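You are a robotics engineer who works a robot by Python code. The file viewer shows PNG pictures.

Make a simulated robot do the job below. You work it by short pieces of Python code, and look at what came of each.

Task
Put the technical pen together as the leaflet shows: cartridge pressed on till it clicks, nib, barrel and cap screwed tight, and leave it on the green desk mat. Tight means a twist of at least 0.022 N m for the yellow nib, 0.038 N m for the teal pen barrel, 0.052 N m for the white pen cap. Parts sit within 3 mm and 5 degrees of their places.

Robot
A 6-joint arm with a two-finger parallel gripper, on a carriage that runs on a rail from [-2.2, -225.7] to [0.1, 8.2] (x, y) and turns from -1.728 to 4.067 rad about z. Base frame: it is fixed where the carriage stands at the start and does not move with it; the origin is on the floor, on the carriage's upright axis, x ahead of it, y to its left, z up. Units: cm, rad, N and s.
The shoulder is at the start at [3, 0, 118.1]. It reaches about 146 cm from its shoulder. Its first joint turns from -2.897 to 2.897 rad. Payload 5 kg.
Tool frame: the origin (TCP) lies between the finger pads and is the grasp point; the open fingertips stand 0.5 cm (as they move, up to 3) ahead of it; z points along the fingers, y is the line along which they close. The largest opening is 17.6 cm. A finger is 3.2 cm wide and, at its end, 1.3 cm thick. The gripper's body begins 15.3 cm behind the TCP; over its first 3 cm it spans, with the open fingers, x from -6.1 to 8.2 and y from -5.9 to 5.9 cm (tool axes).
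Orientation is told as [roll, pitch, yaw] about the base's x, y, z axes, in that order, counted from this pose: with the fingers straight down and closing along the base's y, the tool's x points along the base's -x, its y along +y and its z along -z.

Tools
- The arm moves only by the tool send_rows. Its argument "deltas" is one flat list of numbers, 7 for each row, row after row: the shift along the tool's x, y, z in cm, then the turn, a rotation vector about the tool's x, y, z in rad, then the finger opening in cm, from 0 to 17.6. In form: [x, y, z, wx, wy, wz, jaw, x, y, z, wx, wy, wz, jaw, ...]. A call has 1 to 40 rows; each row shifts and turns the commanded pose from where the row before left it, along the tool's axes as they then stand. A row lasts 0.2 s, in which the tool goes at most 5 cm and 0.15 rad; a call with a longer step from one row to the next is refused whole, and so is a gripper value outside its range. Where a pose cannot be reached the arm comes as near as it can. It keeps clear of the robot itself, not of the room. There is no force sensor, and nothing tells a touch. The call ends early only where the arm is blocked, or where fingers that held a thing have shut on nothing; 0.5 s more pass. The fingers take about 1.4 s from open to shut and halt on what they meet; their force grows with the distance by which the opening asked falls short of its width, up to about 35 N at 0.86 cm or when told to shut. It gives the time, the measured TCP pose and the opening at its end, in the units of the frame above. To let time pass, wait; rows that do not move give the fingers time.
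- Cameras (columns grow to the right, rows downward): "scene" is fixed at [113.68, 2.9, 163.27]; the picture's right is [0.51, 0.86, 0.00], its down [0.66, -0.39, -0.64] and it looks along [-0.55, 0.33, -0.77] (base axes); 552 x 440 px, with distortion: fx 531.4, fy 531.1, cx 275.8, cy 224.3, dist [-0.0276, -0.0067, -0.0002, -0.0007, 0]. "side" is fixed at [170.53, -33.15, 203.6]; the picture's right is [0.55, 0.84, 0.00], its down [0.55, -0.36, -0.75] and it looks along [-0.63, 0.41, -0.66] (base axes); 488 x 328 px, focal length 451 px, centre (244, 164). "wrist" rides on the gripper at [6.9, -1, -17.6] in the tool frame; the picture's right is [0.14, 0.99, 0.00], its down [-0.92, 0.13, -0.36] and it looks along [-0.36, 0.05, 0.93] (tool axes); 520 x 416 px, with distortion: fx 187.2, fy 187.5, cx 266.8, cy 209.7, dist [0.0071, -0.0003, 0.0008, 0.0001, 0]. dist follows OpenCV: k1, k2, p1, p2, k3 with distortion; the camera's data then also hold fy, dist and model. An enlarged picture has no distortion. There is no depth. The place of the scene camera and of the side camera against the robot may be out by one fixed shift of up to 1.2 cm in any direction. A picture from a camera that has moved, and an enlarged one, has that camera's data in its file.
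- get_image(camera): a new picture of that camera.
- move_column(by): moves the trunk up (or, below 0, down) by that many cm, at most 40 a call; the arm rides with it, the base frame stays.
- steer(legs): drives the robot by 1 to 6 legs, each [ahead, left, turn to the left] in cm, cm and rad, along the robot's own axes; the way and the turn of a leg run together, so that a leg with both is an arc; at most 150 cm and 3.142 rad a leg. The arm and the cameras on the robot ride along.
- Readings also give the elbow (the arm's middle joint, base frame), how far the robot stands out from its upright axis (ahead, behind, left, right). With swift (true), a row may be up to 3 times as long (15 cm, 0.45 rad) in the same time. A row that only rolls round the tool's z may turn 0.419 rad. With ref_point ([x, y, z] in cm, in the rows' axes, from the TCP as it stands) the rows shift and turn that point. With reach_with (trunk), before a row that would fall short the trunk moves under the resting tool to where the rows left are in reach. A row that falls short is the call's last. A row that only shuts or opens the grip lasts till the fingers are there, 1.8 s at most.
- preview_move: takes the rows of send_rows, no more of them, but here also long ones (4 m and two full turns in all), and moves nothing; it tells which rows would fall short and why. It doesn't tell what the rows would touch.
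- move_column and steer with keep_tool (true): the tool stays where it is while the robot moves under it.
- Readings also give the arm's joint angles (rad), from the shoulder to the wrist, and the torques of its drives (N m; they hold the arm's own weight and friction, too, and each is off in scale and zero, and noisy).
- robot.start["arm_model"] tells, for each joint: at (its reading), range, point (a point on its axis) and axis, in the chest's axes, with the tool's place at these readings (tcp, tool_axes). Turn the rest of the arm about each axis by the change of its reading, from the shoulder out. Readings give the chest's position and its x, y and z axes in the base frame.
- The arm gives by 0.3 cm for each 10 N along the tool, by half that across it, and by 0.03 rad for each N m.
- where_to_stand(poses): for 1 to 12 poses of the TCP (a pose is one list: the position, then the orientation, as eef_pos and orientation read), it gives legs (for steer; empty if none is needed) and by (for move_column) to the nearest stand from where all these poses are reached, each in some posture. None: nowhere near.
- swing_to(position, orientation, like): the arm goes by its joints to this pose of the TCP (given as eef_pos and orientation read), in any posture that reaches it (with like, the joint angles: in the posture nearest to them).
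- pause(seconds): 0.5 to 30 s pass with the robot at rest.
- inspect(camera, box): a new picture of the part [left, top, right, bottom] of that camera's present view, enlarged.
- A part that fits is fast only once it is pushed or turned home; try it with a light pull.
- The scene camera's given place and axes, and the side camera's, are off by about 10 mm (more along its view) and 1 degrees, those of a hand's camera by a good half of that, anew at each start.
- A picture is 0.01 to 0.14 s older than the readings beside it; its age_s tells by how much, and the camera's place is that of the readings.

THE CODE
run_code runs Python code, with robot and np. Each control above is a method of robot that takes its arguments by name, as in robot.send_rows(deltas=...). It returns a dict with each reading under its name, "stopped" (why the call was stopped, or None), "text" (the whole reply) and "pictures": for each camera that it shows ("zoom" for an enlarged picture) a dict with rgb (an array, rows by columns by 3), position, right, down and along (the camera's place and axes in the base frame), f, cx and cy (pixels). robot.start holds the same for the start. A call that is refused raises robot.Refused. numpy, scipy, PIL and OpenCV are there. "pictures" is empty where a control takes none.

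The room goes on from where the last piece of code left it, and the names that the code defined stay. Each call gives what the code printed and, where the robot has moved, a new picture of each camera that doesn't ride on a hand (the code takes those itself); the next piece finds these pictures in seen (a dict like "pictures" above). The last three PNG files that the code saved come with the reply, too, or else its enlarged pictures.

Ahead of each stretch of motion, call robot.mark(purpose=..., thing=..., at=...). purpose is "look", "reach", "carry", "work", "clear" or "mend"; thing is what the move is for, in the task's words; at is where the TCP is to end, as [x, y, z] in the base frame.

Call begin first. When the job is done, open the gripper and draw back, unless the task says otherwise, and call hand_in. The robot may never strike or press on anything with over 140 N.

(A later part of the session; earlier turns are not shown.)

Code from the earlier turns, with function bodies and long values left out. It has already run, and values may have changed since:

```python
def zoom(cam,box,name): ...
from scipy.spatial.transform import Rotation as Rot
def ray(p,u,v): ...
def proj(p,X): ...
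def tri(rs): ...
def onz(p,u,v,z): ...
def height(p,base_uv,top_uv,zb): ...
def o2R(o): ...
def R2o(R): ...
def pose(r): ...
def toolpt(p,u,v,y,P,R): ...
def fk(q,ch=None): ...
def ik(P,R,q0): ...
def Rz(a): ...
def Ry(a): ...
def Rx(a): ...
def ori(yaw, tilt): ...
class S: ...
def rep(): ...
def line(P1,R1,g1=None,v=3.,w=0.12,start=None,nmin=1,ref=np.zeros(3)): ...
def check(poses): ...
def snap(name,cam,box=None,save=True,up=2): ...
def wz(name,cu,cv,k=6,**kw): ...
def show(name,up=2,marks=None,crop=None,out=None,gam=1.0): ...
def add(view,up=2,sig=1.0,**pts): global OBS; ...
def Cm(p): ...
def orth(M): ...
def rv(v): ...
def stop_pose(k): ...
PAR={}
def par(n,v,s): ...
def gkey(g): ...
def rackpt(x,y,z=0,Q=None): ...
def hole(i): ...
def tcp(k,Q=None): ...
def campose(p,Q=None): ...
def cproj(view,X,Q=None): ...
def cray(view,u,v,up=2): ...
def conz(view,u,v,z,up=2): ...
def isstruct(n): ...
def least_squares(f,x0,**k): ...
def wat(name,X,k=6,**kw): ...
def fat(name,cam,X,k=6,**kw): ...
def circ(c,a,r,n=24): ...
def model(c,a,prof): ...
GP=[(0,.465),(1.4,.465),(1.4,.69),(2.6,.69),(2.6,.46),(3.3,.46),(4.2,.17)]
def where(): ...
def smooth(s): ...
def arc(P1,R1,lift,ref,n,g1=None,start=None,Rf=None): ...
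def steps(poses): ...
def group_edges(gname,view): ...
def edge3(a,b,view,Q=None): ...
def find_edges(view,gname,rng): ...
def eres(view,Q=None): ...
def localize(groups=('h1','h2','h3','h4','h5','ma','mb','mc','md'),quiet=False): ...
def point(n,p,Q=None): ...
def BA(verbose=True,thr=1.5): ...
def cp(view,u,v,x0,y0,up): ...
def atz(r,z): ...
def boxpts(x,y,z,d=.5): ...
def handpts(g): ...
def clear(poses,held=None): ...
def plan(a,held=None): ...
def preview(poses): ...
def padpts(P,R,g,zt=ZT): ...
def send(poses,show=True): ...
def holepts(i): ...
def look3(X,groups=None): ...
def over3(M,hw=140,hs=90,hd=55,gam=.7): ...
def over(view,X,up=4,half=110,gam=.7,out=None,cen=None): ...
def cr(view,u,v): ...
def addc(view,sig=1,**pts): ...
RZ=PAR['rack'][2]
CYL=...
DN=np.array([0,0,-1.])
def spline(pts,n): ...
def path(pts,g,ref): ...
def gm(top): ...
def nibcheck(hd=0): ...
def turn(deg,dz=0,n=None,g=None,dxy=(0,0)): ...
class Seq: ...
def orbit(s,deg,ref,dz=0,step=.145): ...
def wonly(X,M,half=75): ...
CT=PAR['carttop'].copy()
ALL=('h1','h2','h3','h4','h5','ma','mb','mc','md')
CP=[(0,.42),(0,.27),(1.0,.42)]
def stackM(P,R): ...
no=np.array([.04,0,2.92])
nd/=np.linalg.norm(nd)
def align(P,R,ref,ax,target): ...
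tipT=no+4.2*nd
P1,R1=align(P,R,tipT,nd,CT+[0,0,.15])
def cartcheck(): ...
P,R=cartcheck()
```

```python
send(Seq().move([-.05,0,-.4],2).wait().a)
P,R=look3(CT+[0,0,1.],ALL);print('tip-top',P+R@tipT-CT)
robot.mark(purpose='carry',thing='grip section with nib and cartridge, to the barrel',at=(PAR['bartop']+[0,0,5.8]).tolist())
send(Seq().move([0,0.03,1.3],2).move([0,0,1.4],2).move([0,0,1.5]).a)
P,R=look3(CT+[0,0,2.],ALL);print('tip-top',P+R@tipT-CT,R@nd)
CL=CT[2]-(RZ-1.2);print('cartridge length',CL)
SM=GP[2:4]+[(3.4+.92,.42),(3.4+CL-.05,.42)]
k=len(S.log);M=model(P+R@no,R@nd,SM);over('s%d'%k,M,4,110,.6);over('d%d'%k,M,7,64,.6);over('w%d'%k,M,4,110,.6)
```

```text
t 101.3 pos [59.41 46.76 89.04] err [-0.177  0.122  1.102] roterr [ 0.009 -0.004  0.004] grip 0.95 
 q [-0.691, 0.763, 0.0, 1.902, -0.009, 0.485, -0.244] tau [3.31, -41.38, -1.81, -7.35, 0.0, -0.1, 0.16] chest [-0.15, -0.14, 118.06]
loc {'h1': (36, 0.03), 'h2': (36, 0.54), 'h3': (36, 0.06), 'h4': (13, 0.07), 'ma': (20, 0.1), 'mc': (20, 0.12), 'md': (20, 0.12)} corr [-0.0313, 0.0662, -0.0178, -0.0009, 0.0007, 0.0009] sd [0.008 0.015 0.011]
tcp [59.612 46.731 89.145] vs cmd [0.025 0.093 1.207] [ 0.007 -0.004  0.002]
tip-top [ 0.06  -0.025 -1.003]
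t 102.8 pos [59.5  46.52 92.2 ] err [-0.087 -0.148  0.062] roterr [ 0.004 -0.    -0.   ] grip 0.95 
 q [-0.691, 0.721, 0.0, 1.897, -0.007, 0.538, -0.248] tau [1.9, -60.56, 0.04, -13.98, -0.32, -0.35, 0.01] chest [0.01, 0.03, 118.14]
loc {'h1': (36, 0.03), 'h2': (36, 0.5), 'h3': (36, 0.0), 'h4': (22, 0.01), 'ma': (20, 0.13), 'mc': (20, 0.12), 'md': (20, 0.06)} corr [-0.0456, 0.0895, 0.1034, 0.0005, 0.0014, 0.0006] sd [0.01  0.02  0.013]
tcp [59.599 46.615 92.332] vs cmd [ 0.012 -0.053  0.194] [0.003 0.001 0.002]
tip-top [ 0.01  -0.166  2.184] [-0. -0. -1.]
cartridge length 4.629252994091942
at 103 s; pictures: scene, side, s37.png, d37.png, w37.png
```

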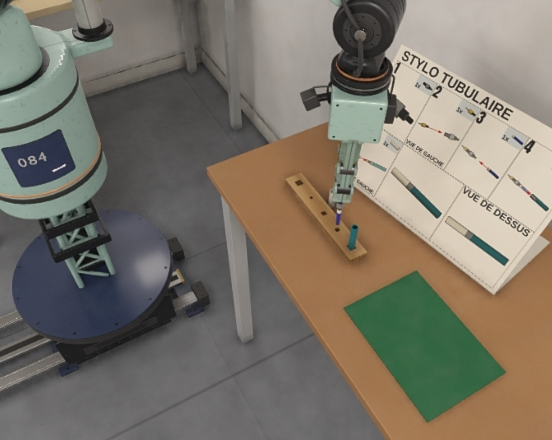

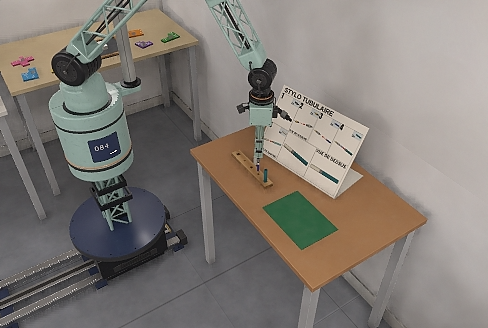

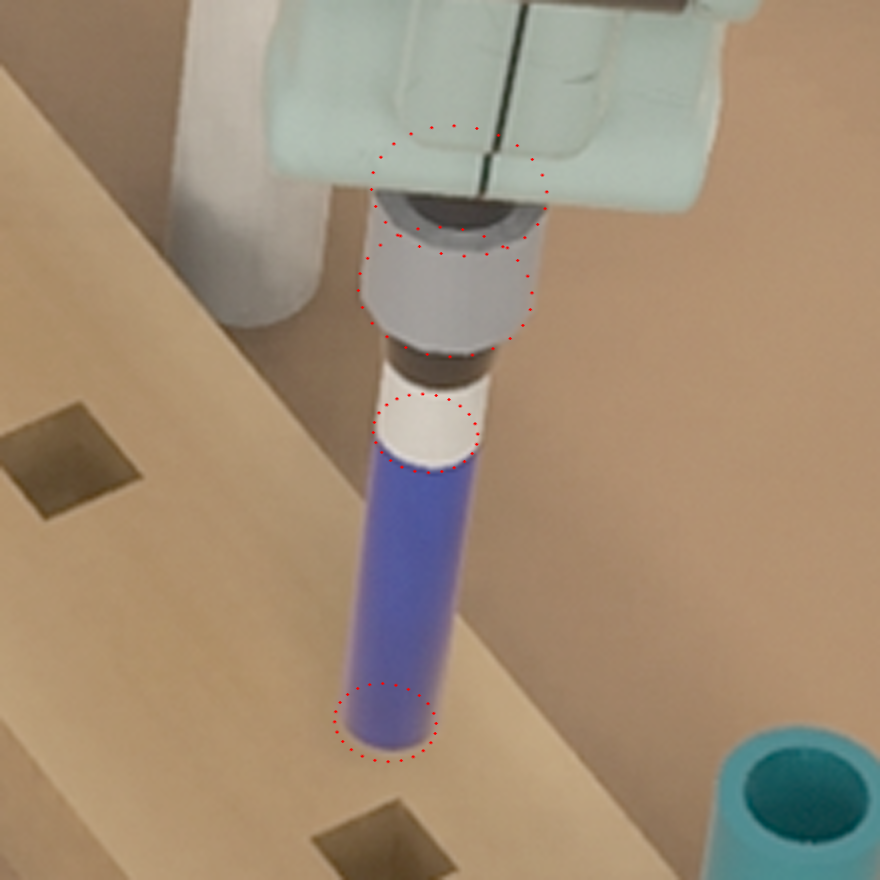

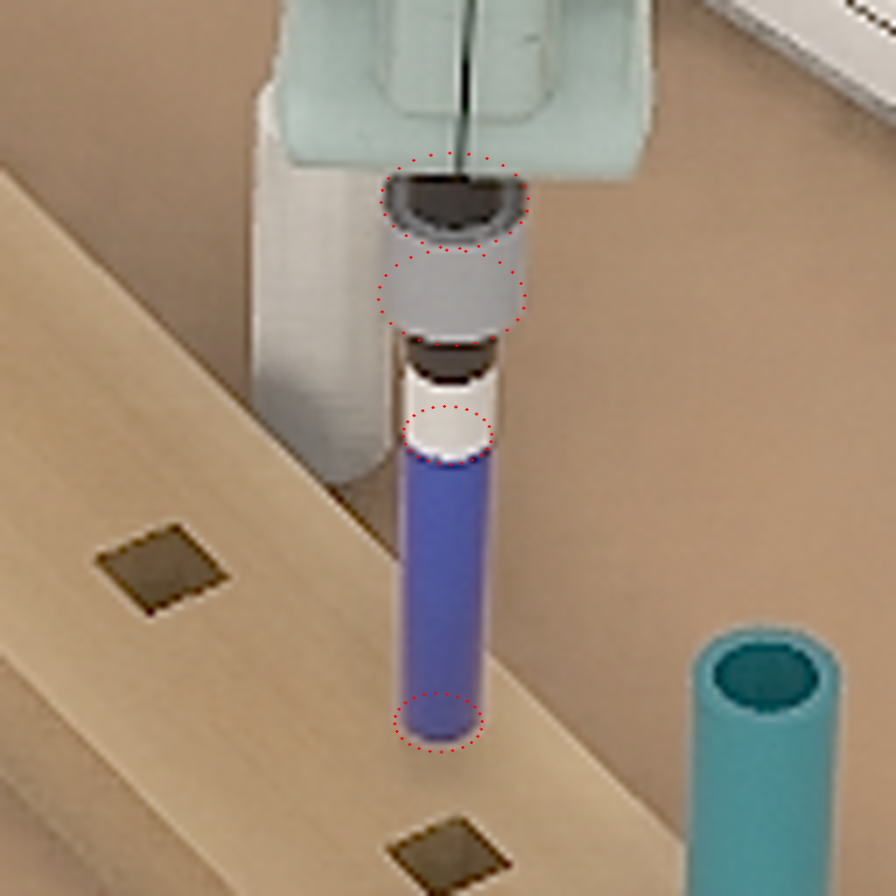

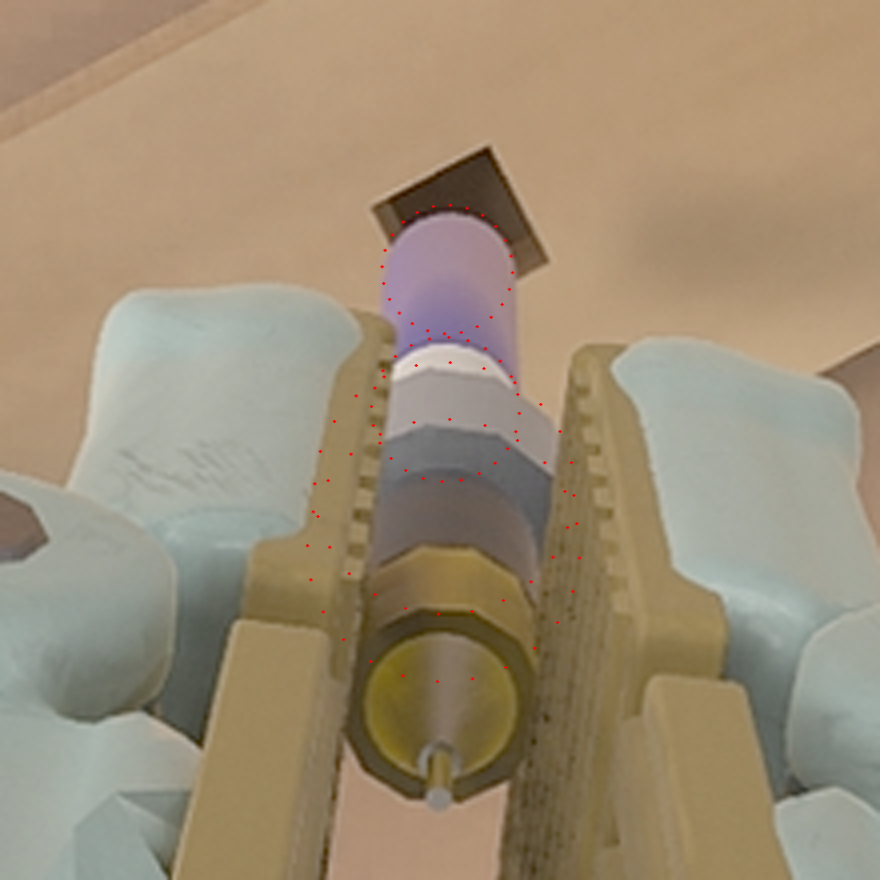

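```python
CYL.pop('cart')
no=np.array([.035,0,2.87]);nd=np.array([-.019,.003,1.]);nd/=np.linalg.norm(nd)
endT=no+8.0*nd;BT=PAR['bartop'].copy()
Rt=rv(np.cross(nd,[0,0,1.]))
R1=ori(200,0)@Rt;print(R1@nd)
OFF=np.array([-.02,.02,.19])
P1=BT+[0,0,.35]-R1@endT-OFF
a=plan(arc(P1,R1,(6,2),endT,27),model(no,nd,SM))
send(a)
P,R=look3(BT+[0,0,2.],ALL);print('end-top',P+R@endT-BT,R@nd)
SM=GP[2:4]+[(3.4+.92,.42),(7.9,.41)];BP=[(0,.7),(0,.49)]
def barM(P,R): return np.concatenate([model(P+R@no,R@nd,SM),model(BT,DN,BP)])
over3(barM(P,R),hw=100,hs=110,hd=64)
```

```text
[-0. -0. -1.]
max step 0.5 0.177
n 27 qmin [-0.694  0.671 -0.     1.813 -0.031  0.548 -2.836] qmax [-0.651  0.719  0.     1.891 -0.005  0.626 -0.241] end [-0.651  0.693  0.     1.814 -0.005  0.616 -2.836]
clear {'cap': 6.92, 'bar': 0.18, 'rack': 2.05, 'table': 3.65, 'leaf': 12.18}
Traceback (most recent call last):
  File "code68", line 10, in <module>
    send(a)
    ~~~~^^^
  File "code38", line 4, in send
    r=_send(poses,False)
  File "code10", line 30, in send
    r=robot.send_rows(deltas=[float(x) for x in rows])
Refused: row 11 steps farther than a row can; nothing moved
at 103 s; pictures: scene, side
```

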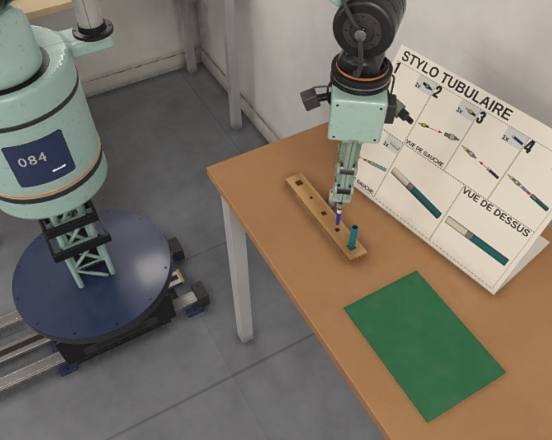

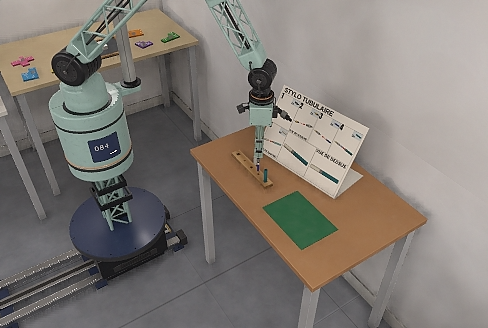

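```python
a=arc(P1,R1,(7,2.5),endT,20);w=Rot.from_matrix(S.R.T@R1).as_rotvec()
a=[(p+r@endT-(S.R@rv(w*(i+1)/20))@endT,S.R@rv(w*(i+1)/20),g) for i,(p,r,g) in enumerate(a)]
plan(a,model(no,nd,SM));send(a)
P,R=look3(BT+[0,0,2.],ALL);print('end-top',P+R@endT-BT,R@nd)
SM=GP[2:4]+[(3.4+.92,.42),(7.9,.41)];BP=[(0,.7),(0,.49)]
def barM(P,R): return np.concatenate([model(P+R@no,R@nd,SM),model(BT,DN,BP)])
over3(barM(P,R),hw=100,hs=110,hd=64)
```

```text
max step 0.76 0.127
n 20 qmin [-0.695  0.665 -0.     1.812 -0.031  0.55  -2.836] qmax [-0.651  0.716  0.     1.891 -0.005  0.639 -0.361] end [-0.651  0.693 -0.     1.814 -0.005  0.616 -2.836]
clear {'cap': 6.92, 'bar': 0.18, 'rack': 2.27, 'table': 3.87, 'leaf': 12.25}
t 107.4 pos [64.16 46.53 96.77] err [-0.308 -0.087  0.035] roterr [ 0.001 -0.001 -0.   ] grip 0.95 
 q [-0.651, 0.691, 0.0, 1.819, -0.002, 0.613, -2.84] tau [2.02, -59.92, -1.15, -14.99, -0.16, -0.17, -0.04] chest [-0.02, 0.02, 118.14]
loc {'h5': (11, 0.25), 'ma': (20, 0.13), 'mb': (20, 0.1)} corr [-0.0572, -0.2095, 0.0938, -0.0004, 0.0001, 0.0004] sd [0.038 0.039 0.051]
tcp [64.367 46.61  96.855] vs cmd [-0.1   -0.006  0.12 ] [ 0.004  0.001 -0.   ]
end-top [-0.091  0.014  0.28 ] [-0.001  0.004 -1.   ]
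at 108 s; pictures: scene, side, w38.png, s38.png, d38.png
```

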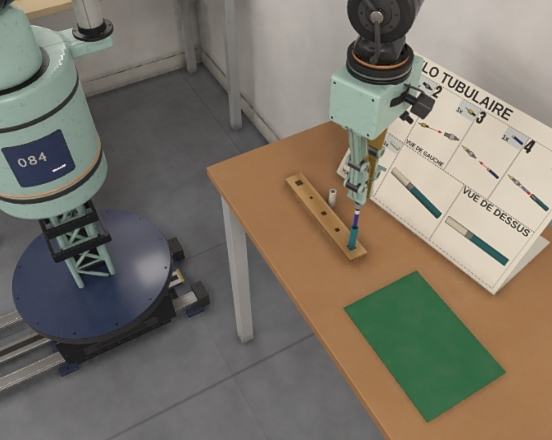

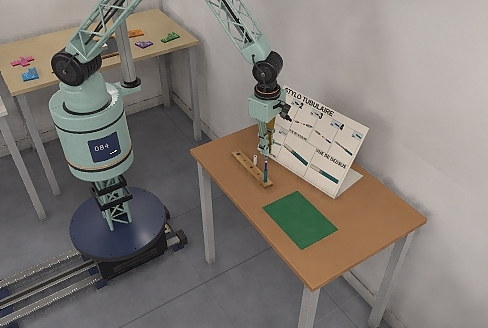

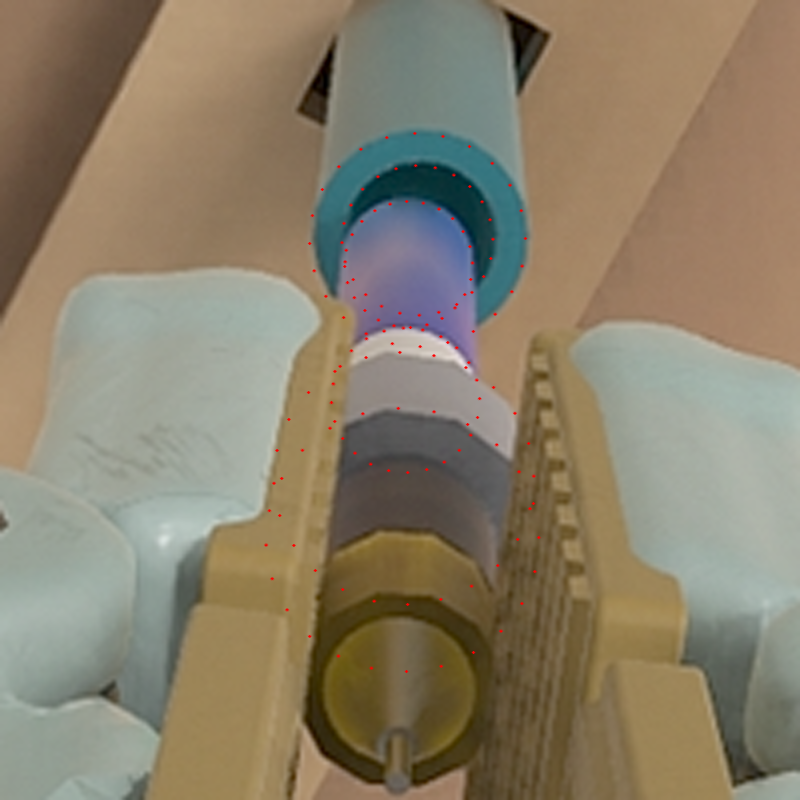

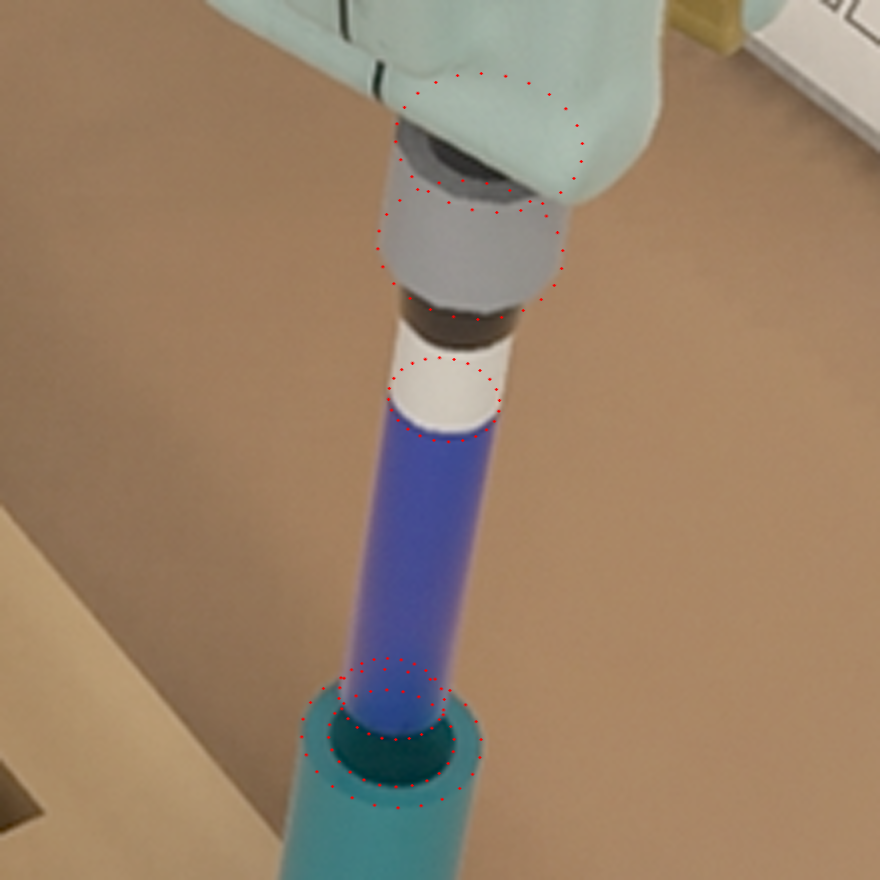

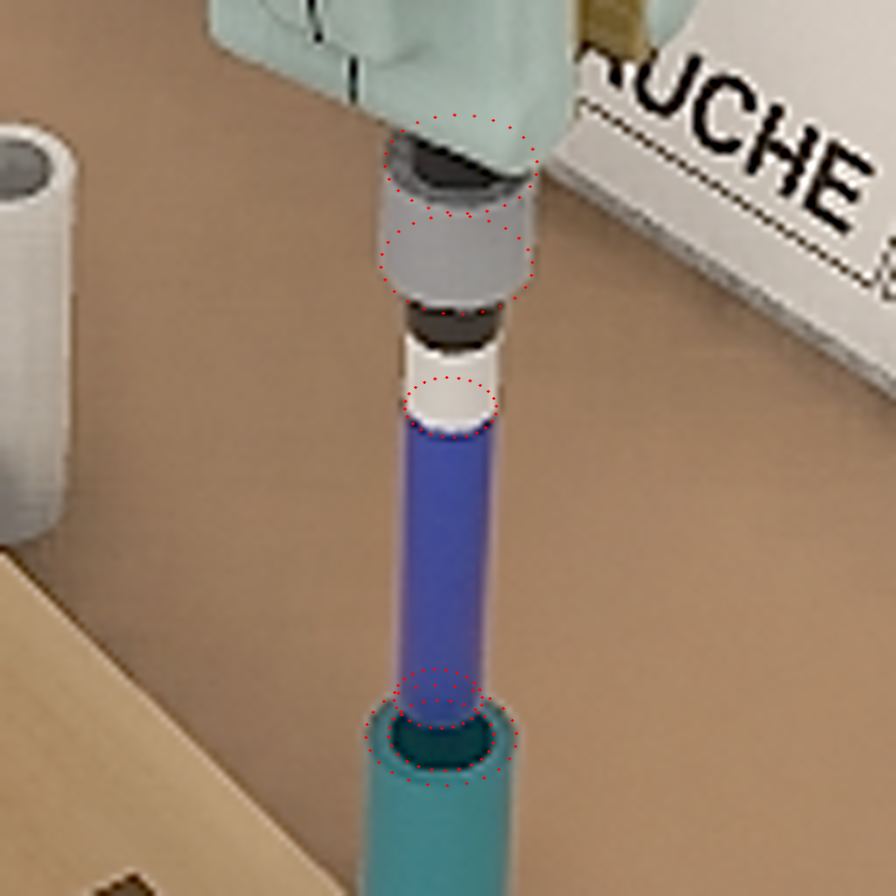

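```python
send(Seq().move([.07,-.02,-.1]).move([0,0,-.65],3).a)
P,R=look3(BT+[0,0,2.],ALL);print('end-top',P+R@endT-BT,R@nd)
over3(barM(P,R),hw=100,hs=110,hd=0)
```

```text
t 108.6 pos [64.33 46.63 95.93] err [-0.208  0.033 -0.055] roterr [ 0.001 -0.001 -0.002] grip 0.95 
 q [-0.651, 0.7, 0.0, 1.819, -0.002, 0.602, -2.838] tau [0.74, -59.98, -1.04, -15.04, -0.15, -0.37, -0.02] chest [-0.01, 0.01, 118.14]
loc {'h5': (13, 0.26), 'ma': (20, 0.15), 'mb': (20, 0.13)} corr [-0.0222, 0.0031, 0.1682, 0.0, -0.0, -0.0002] sd [0.035 0.032 0.051]
tcp [64.429 46.707 96.098] vs cmd [-0.108  0.111  0.113] [ 0.002 -0.    -0.002]
end-top [-0.015  0.096 -0.477] [ 0.     0.002 -1.   ]
at 109 s; pictures: scene, side, w39.png, s39.png
```

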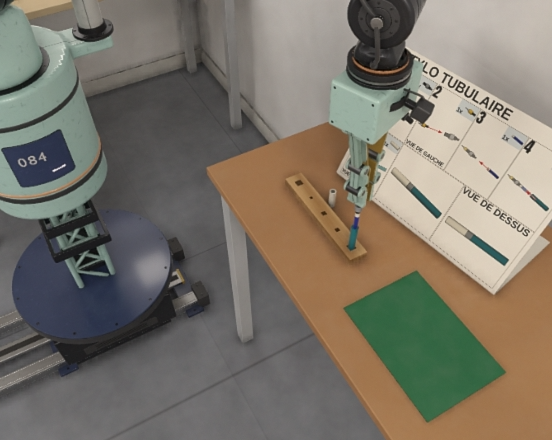

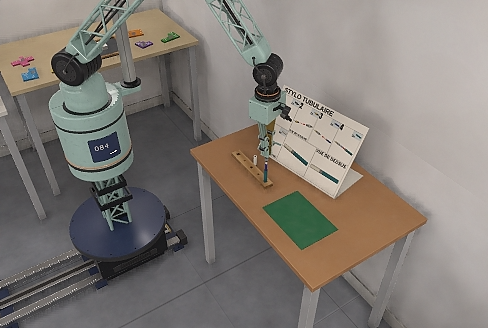

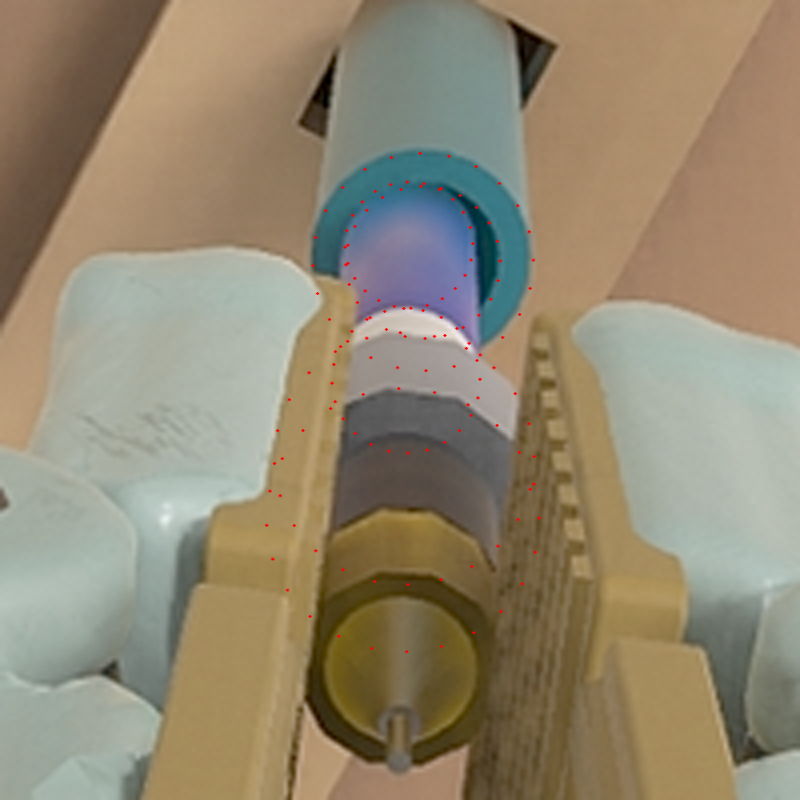

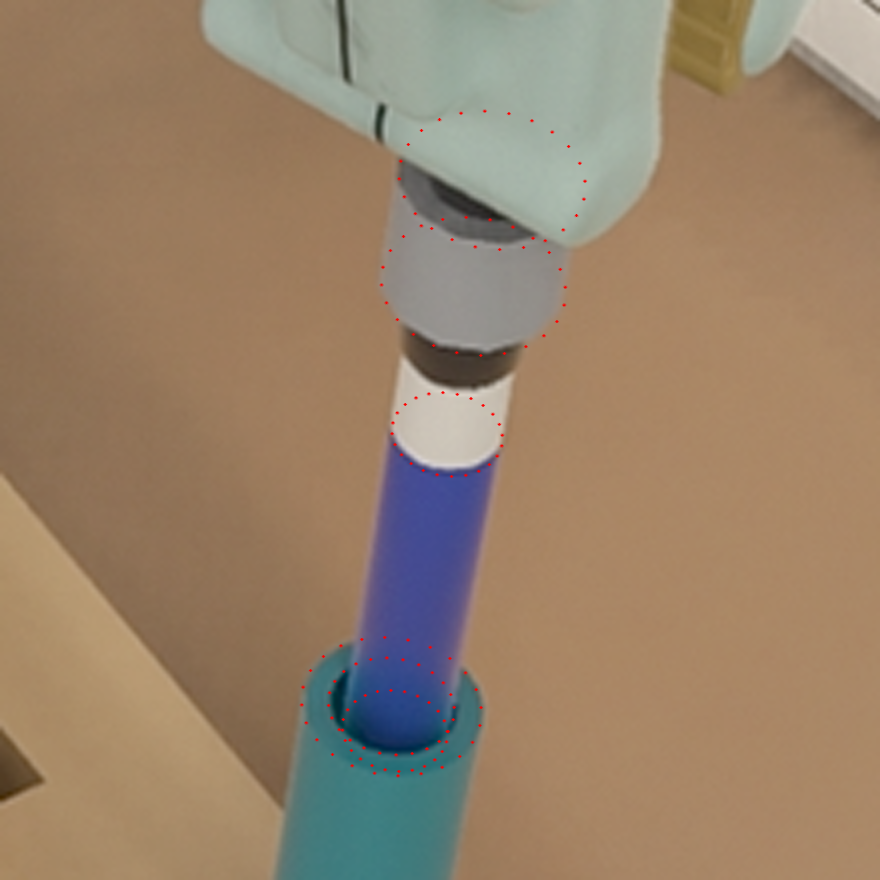

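```python
send(Seq().move([.01,-.07,-.5]).move([0,0,-3.2],4).move([0,0,-1.35],5).a)
colT=no+2.6*nd
def barcheck(hw=90,hd=0):
    P,R=look3(BT+[0,0,1.],ALL);print('collar-top',P+R@colT-BT,R@nd)
    over3(np.concatenate([model(P+R@no,R@nd,SM[:1]),model(BT,DN,BP[:1])]),hw=hw,hs=64,hd=hd);return P,R
P,R=barcheck(hd=44)
```

```text
t 110.7 pos [64.44 46.45 91.28] err [-0.108 -0.077  0.345] roterr [ 0.002 -0.002 -0.002] grip 0.95 
 q [-0.649, 0.756, 0.0, 1.833, -0.002, 0.532, -2.838] tau [1.5, -56.05, -2.21, -12.3, 0.15, -0.29, -0.03] chest [-0.03, -0.01, 118.16]
loc {'h4': (5, 1.03), 'h5': (15, 0.27), 'ma': (20, 0.11), 'mb': (19, 0.23)} corr [-0.0806, 0.1132, 0.0679, 0.0003, 0.0002, -0.0009] sd [0.028 0.025 0.039]
tcp [64.481 46.628 91.425] vs cmd [-0.067  0.101  0.49 ] [ 0.002 -0.001 -0.002]
collar-top [0.039 0.002 0.25 ] [ 0.001  0.002 -1.   ]
at 111 s; pictures: scene, side, w40.png, s40.png, d40.png
```

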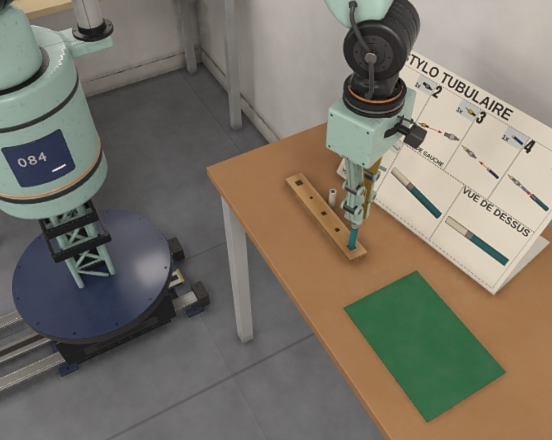

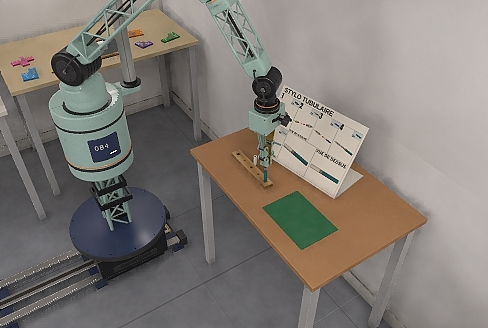

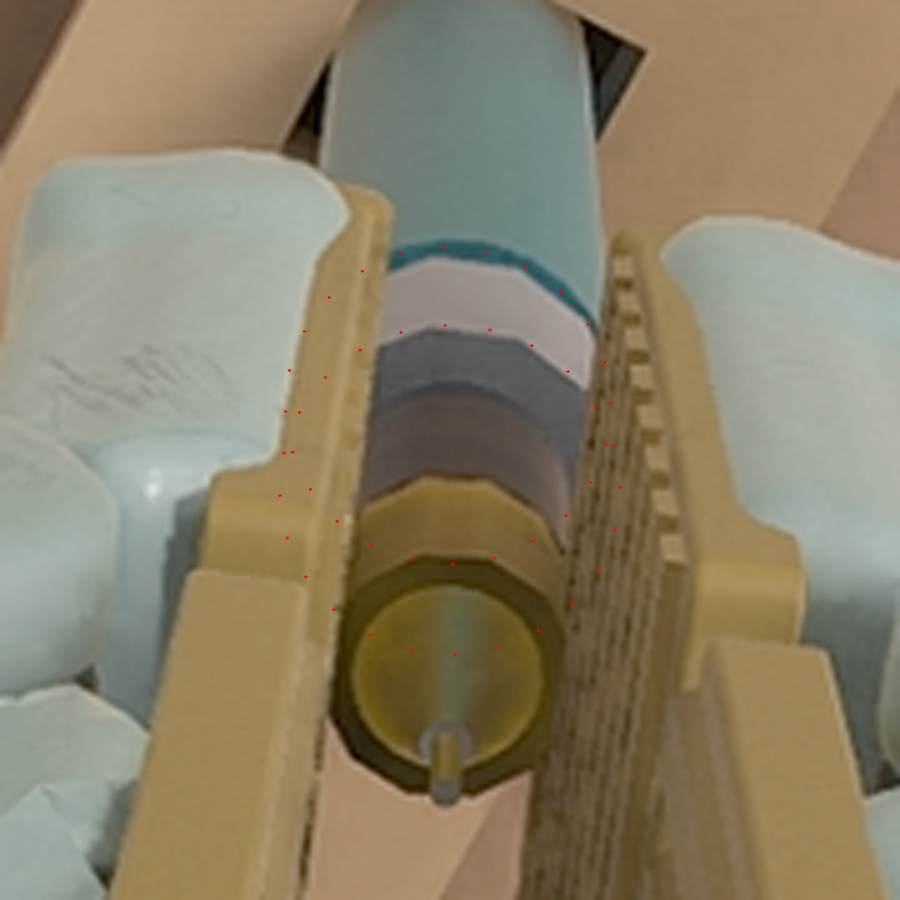

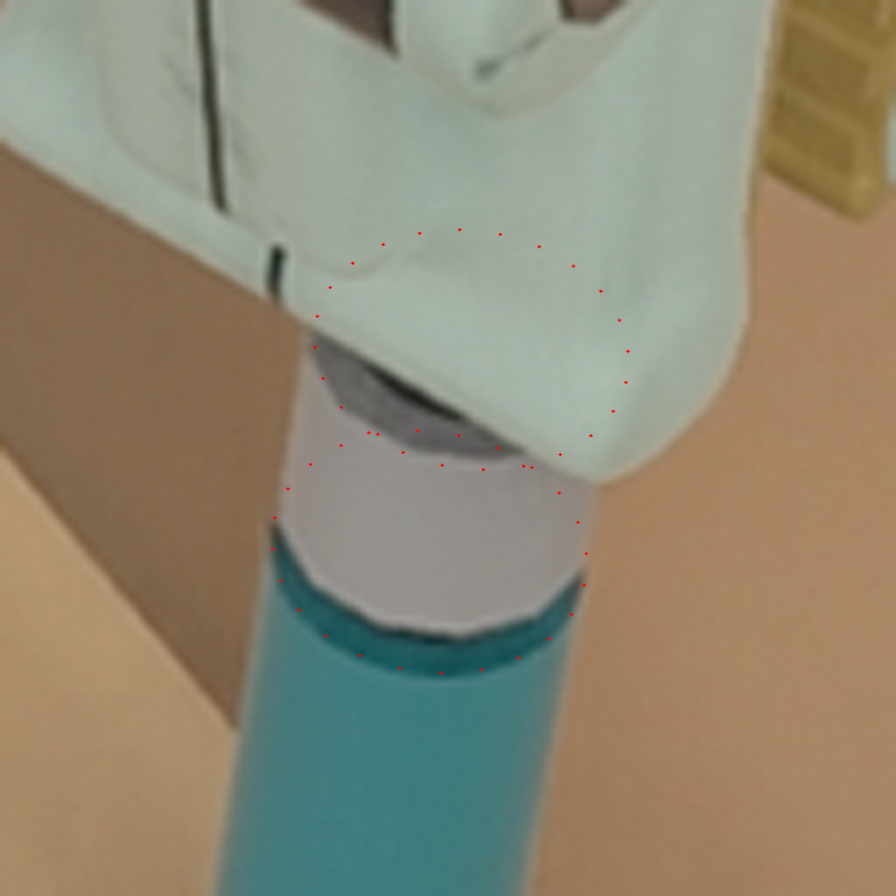

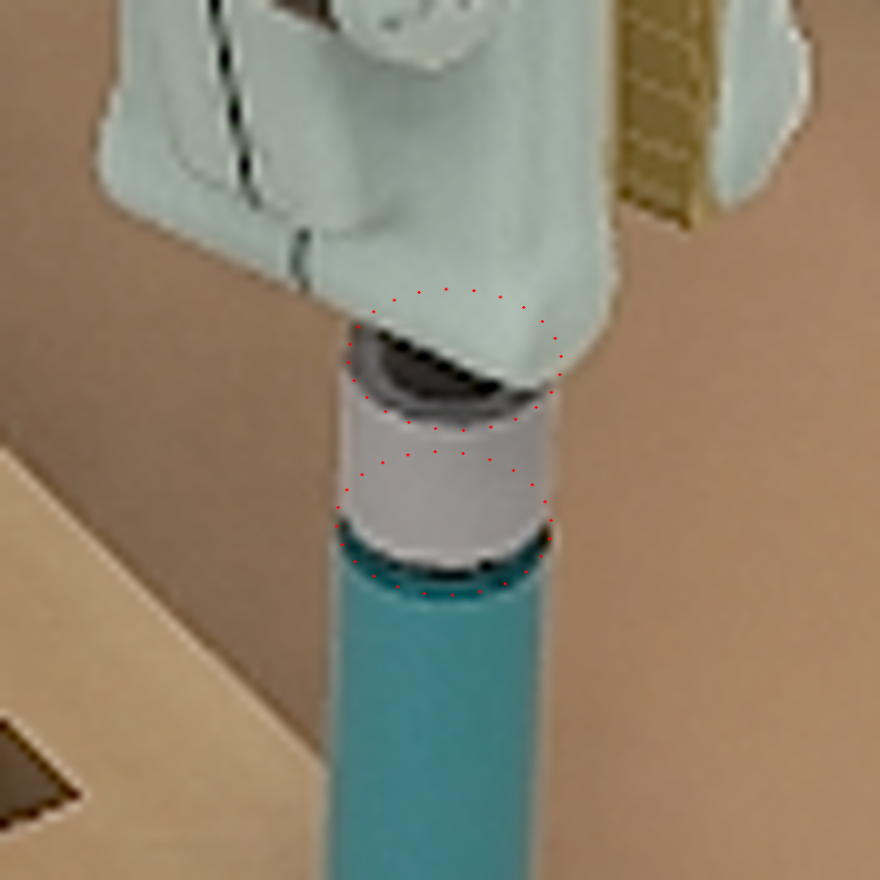

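```python
def spin(s,deg,ref,dz=0,step=.147):
    n=int(np.ceil(abs(np.radians(deg))/step));C=s.P+s.R@ref
    for i in range(n):
        s.R=Rz(-deg/n)@s.R;C=C+[0,0,dz/n];s.P=C-s.R@ref;s._p()
    return s
Seq.spin=spin
robot.mark(purpose='work',thing='teal pen barrel',at=(P-[0,0,.3]).tolist())
a=Seq().spin(330,colT,-.15).a;check(a);send(a)
P,R=barcheck()
```

```text
n 40 qmin [-0.658  0.763 -0.     1.794 -0.036  0.529 -2.687] qmax [-0.638  0.777  0.     1.83   0.036  0.59   2.901] end [-0.644  0.765  0.     1.83   0.014  0.529  2.901]
t 119.2 pos [64.47 46.6  91.22] err [-0.108  0.109  0.435] roterr [ 0.004 -0.    -0.   ] grip 0.95 
 q [-0.644, 0.757, 0.0, 1.831, 0.017, 0.531, 2.899] tau [3.22, -56.3, -0.89, -11.96, -0.08, -0.15, 0.07] chest [-0.03, -0.0, 118.15]
loc {'h1': (36, 0.01), 'h2': (36, 0.25), 'h3': (21, 0.0), 'h5': (11, 0.25), 'ma': (20, 0.06), 'mb': (20, 0.32), 'md': (20, 0.12)} corr [0.0014, 0.0093, -0.0194, -0.0, -0.0002, -0.0011] sd [0.012 0.022 0.009]
tcp [64.543 46.692 91.352] vs cmd [-0.035  0.2    0.567] [ 0.002 -0.002 -0.   ]
collar-top [0.075 0.102 0.177] [ 0.002  0.002 -1.   ]
at 119 s; pictures: scene, side, w41.png, s41.png
```

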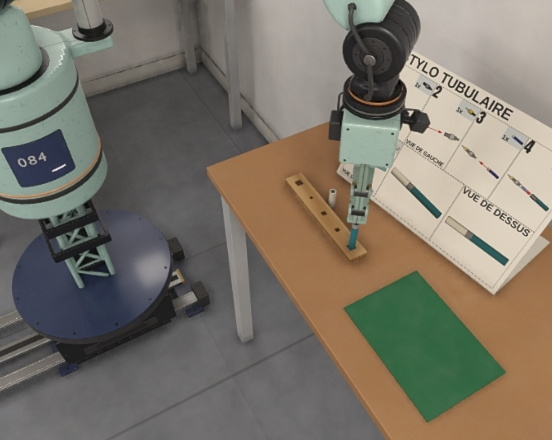

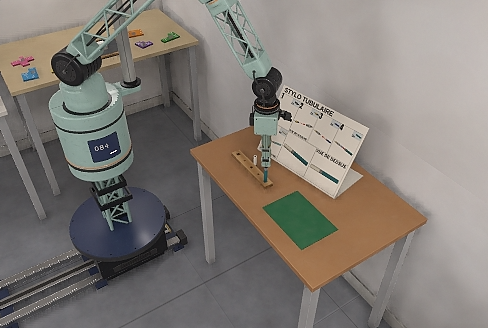

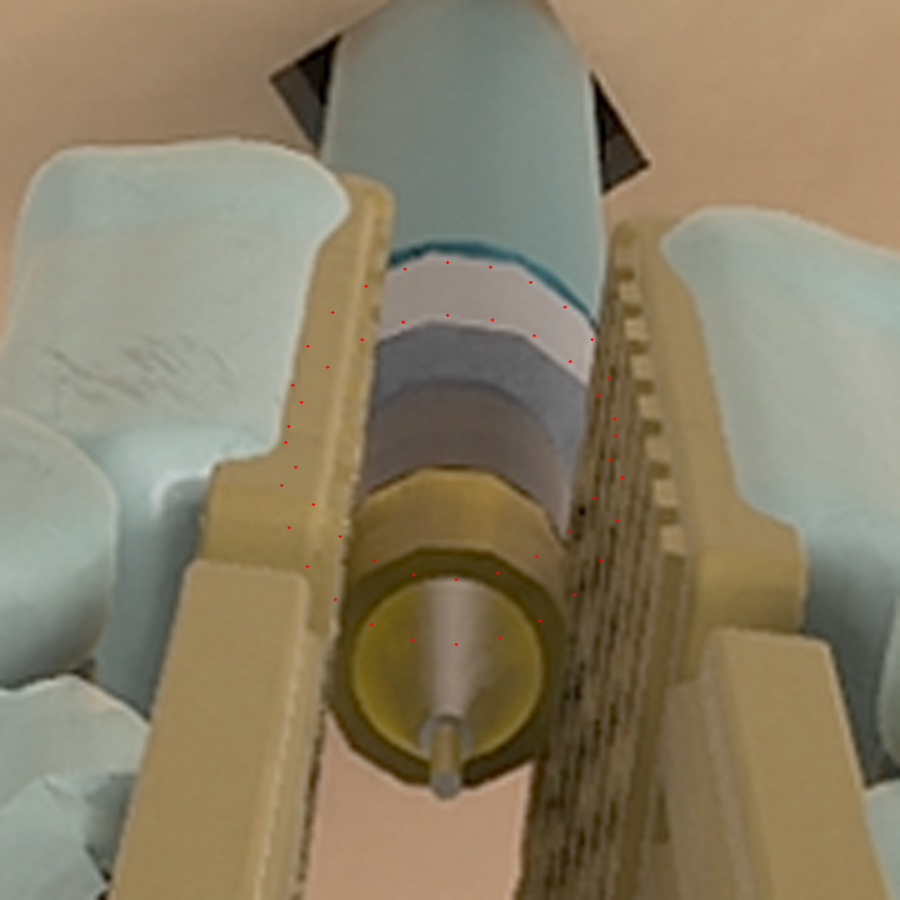

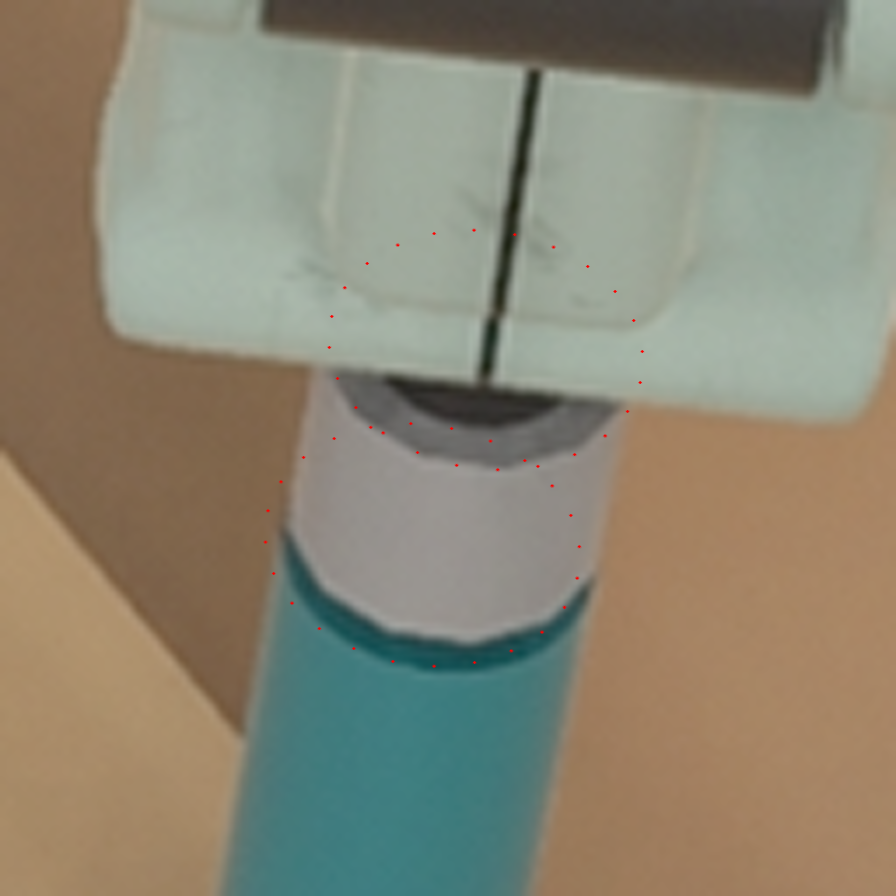

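```python
OFF=np.array([-.045,.12,.12]);H5=hole(5)
s=Seq().move([-.04,-.06,.4]).grip(1.7)
c=H5-OFF;c[2]=BT[2]+.2+2.6+2.93-0.08
s.add([(c,ori(-130,0),1.7)]).turn(-330,.41)
send(s.a)
no=np.array([0,0,2.93]);nd=np.array([0,0,1.]);colT=no+2.6*nd
def pencheck(gap):
    P,R=look3(BT+[0,0,1.],ALL);print('tcp-axis',P-BT,'nib base tool z',P[2]-(BT[2]+gap+2.6))
    k=len(S.log);zz=P[2]-(BT[2]+gap+2.6)
    M=np.concatenate([model(P+R@[0,0,zz],R@nd,SM[:1]+[(-2.29,.06),(-1,.33)]),model(BT,DN,BP[:1])])
    over3(M,hw=90,hs=75,hd=0);return P,R
P,R=pencheck(.2)
```

```text
t 124.6 pos [64.33 46.63 91.64] err [-0.259  0.066  0.284] roterr [0.    0.    0.007] grip 1.69 
 q [-0.649, 0.759, 0.0, 1.815, -0.002, 0.565, -2.847] tau [1.76, -61.59, -2.16, -13.01, -0.14, 0.01, -0.14] chest [-0.01, 0.02, 118.15]
loc {'h3': (2, 2.5), 'h5': (17, 0.24), 'ma': (20, 0.14), 'mb': (19, 0.14)} corr [-0.1105, 0.0541, 0.0993, 0.0003, 0.0002, 0.0007] sd [0.028 0.026 0.039]
tcp [64.478 46.668 91.655] vs cmd [-0.111  0.105  0.298] [-0.001  0.     0.008]
tcp-axis [-0.051 -0.007  5.948] nib base tool z 3.1483747945735274
at 125 s; pictures: scene, side, w42.png, s42.png
```

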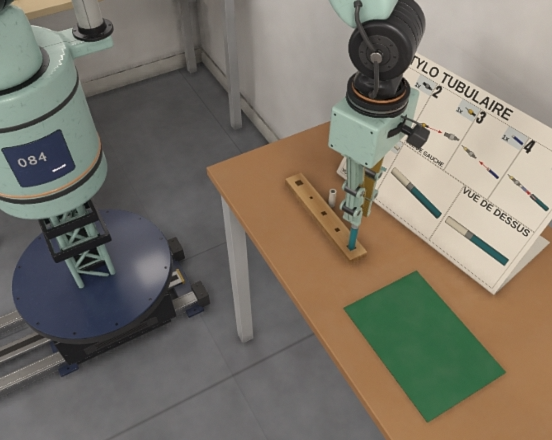

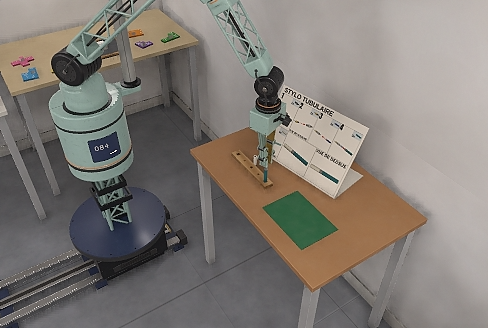

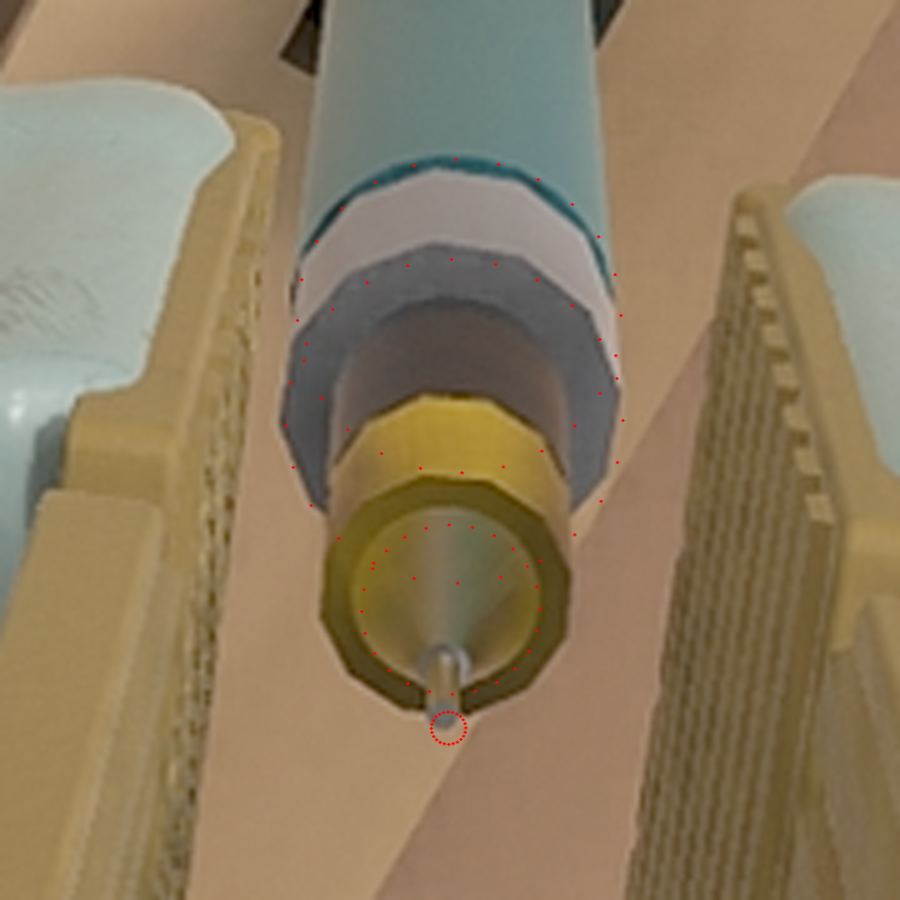

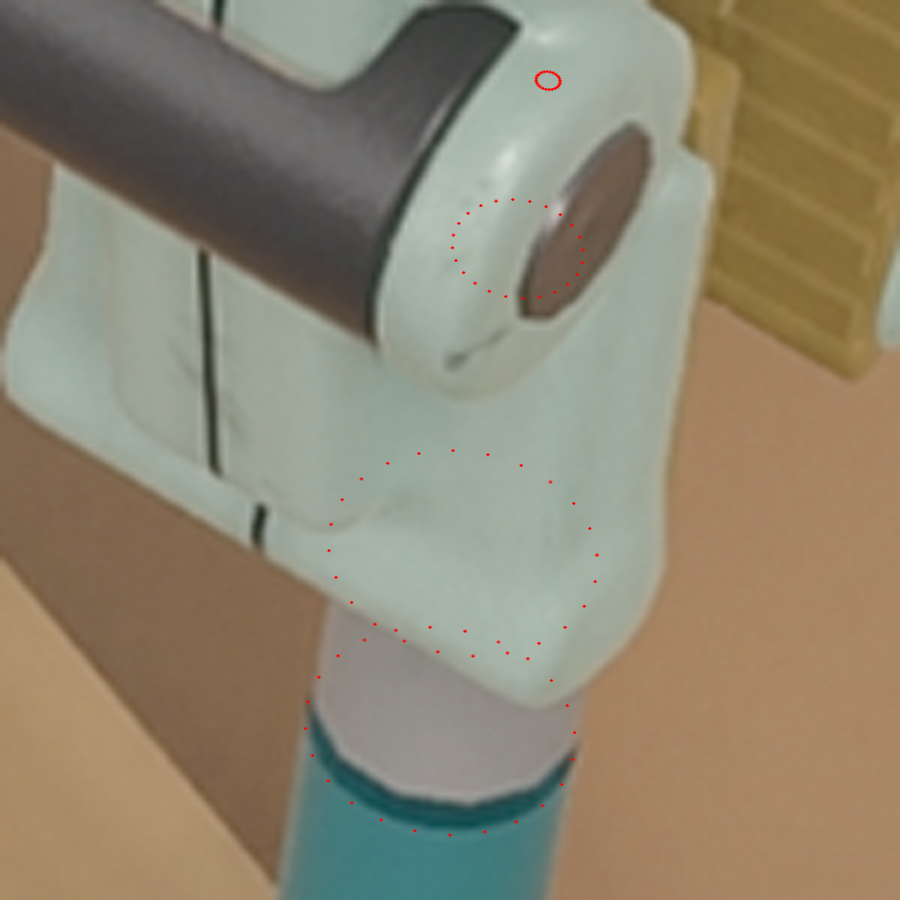

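```python
send(Seq().move([.05,0,-.22]).grip(0).move([0,0,-.5],2).turn(330).a)
P,R=pencheck(.11)
```

```text
t 130.2 pos [64.6  46.63 91.22] err [-0.039  0.066  0.584] roterr [ 0.001 -0.002 -0.   ] grip 0.88 
 q [-0.649, 0.766, 0.0, 1.813, -0.002, 0.56, 2.918] tau [2.37, -55.25, -2.48, -10.19, -0.13, -0.28, 0.09] chest [-0.03, -0.01, 118.15]
loc {'h1': (36, 0.01), 'h2': (36, 0.49), 'h3': (25, 0.24), 'h5': (13, 0.25), 'ma': (20, 0.01), 'mb': (20, 0.24), 'md': (20, 0.14)} corr [-0.0178, 0.0614, 0.1107, 0.0, 0.0001, 0.0002] sd [0.011 0.022 0.009]
tcp [64.612 46.73  91.268] vs cmd [-0.027  0.166  0.631] [ 0.    -0.003  0.001]
tcp-axis [0.083 0.055 5.561] nib base tool z 2.851306986883614
at 130 s; pictures: scene, side, w43.png, s43.png
```

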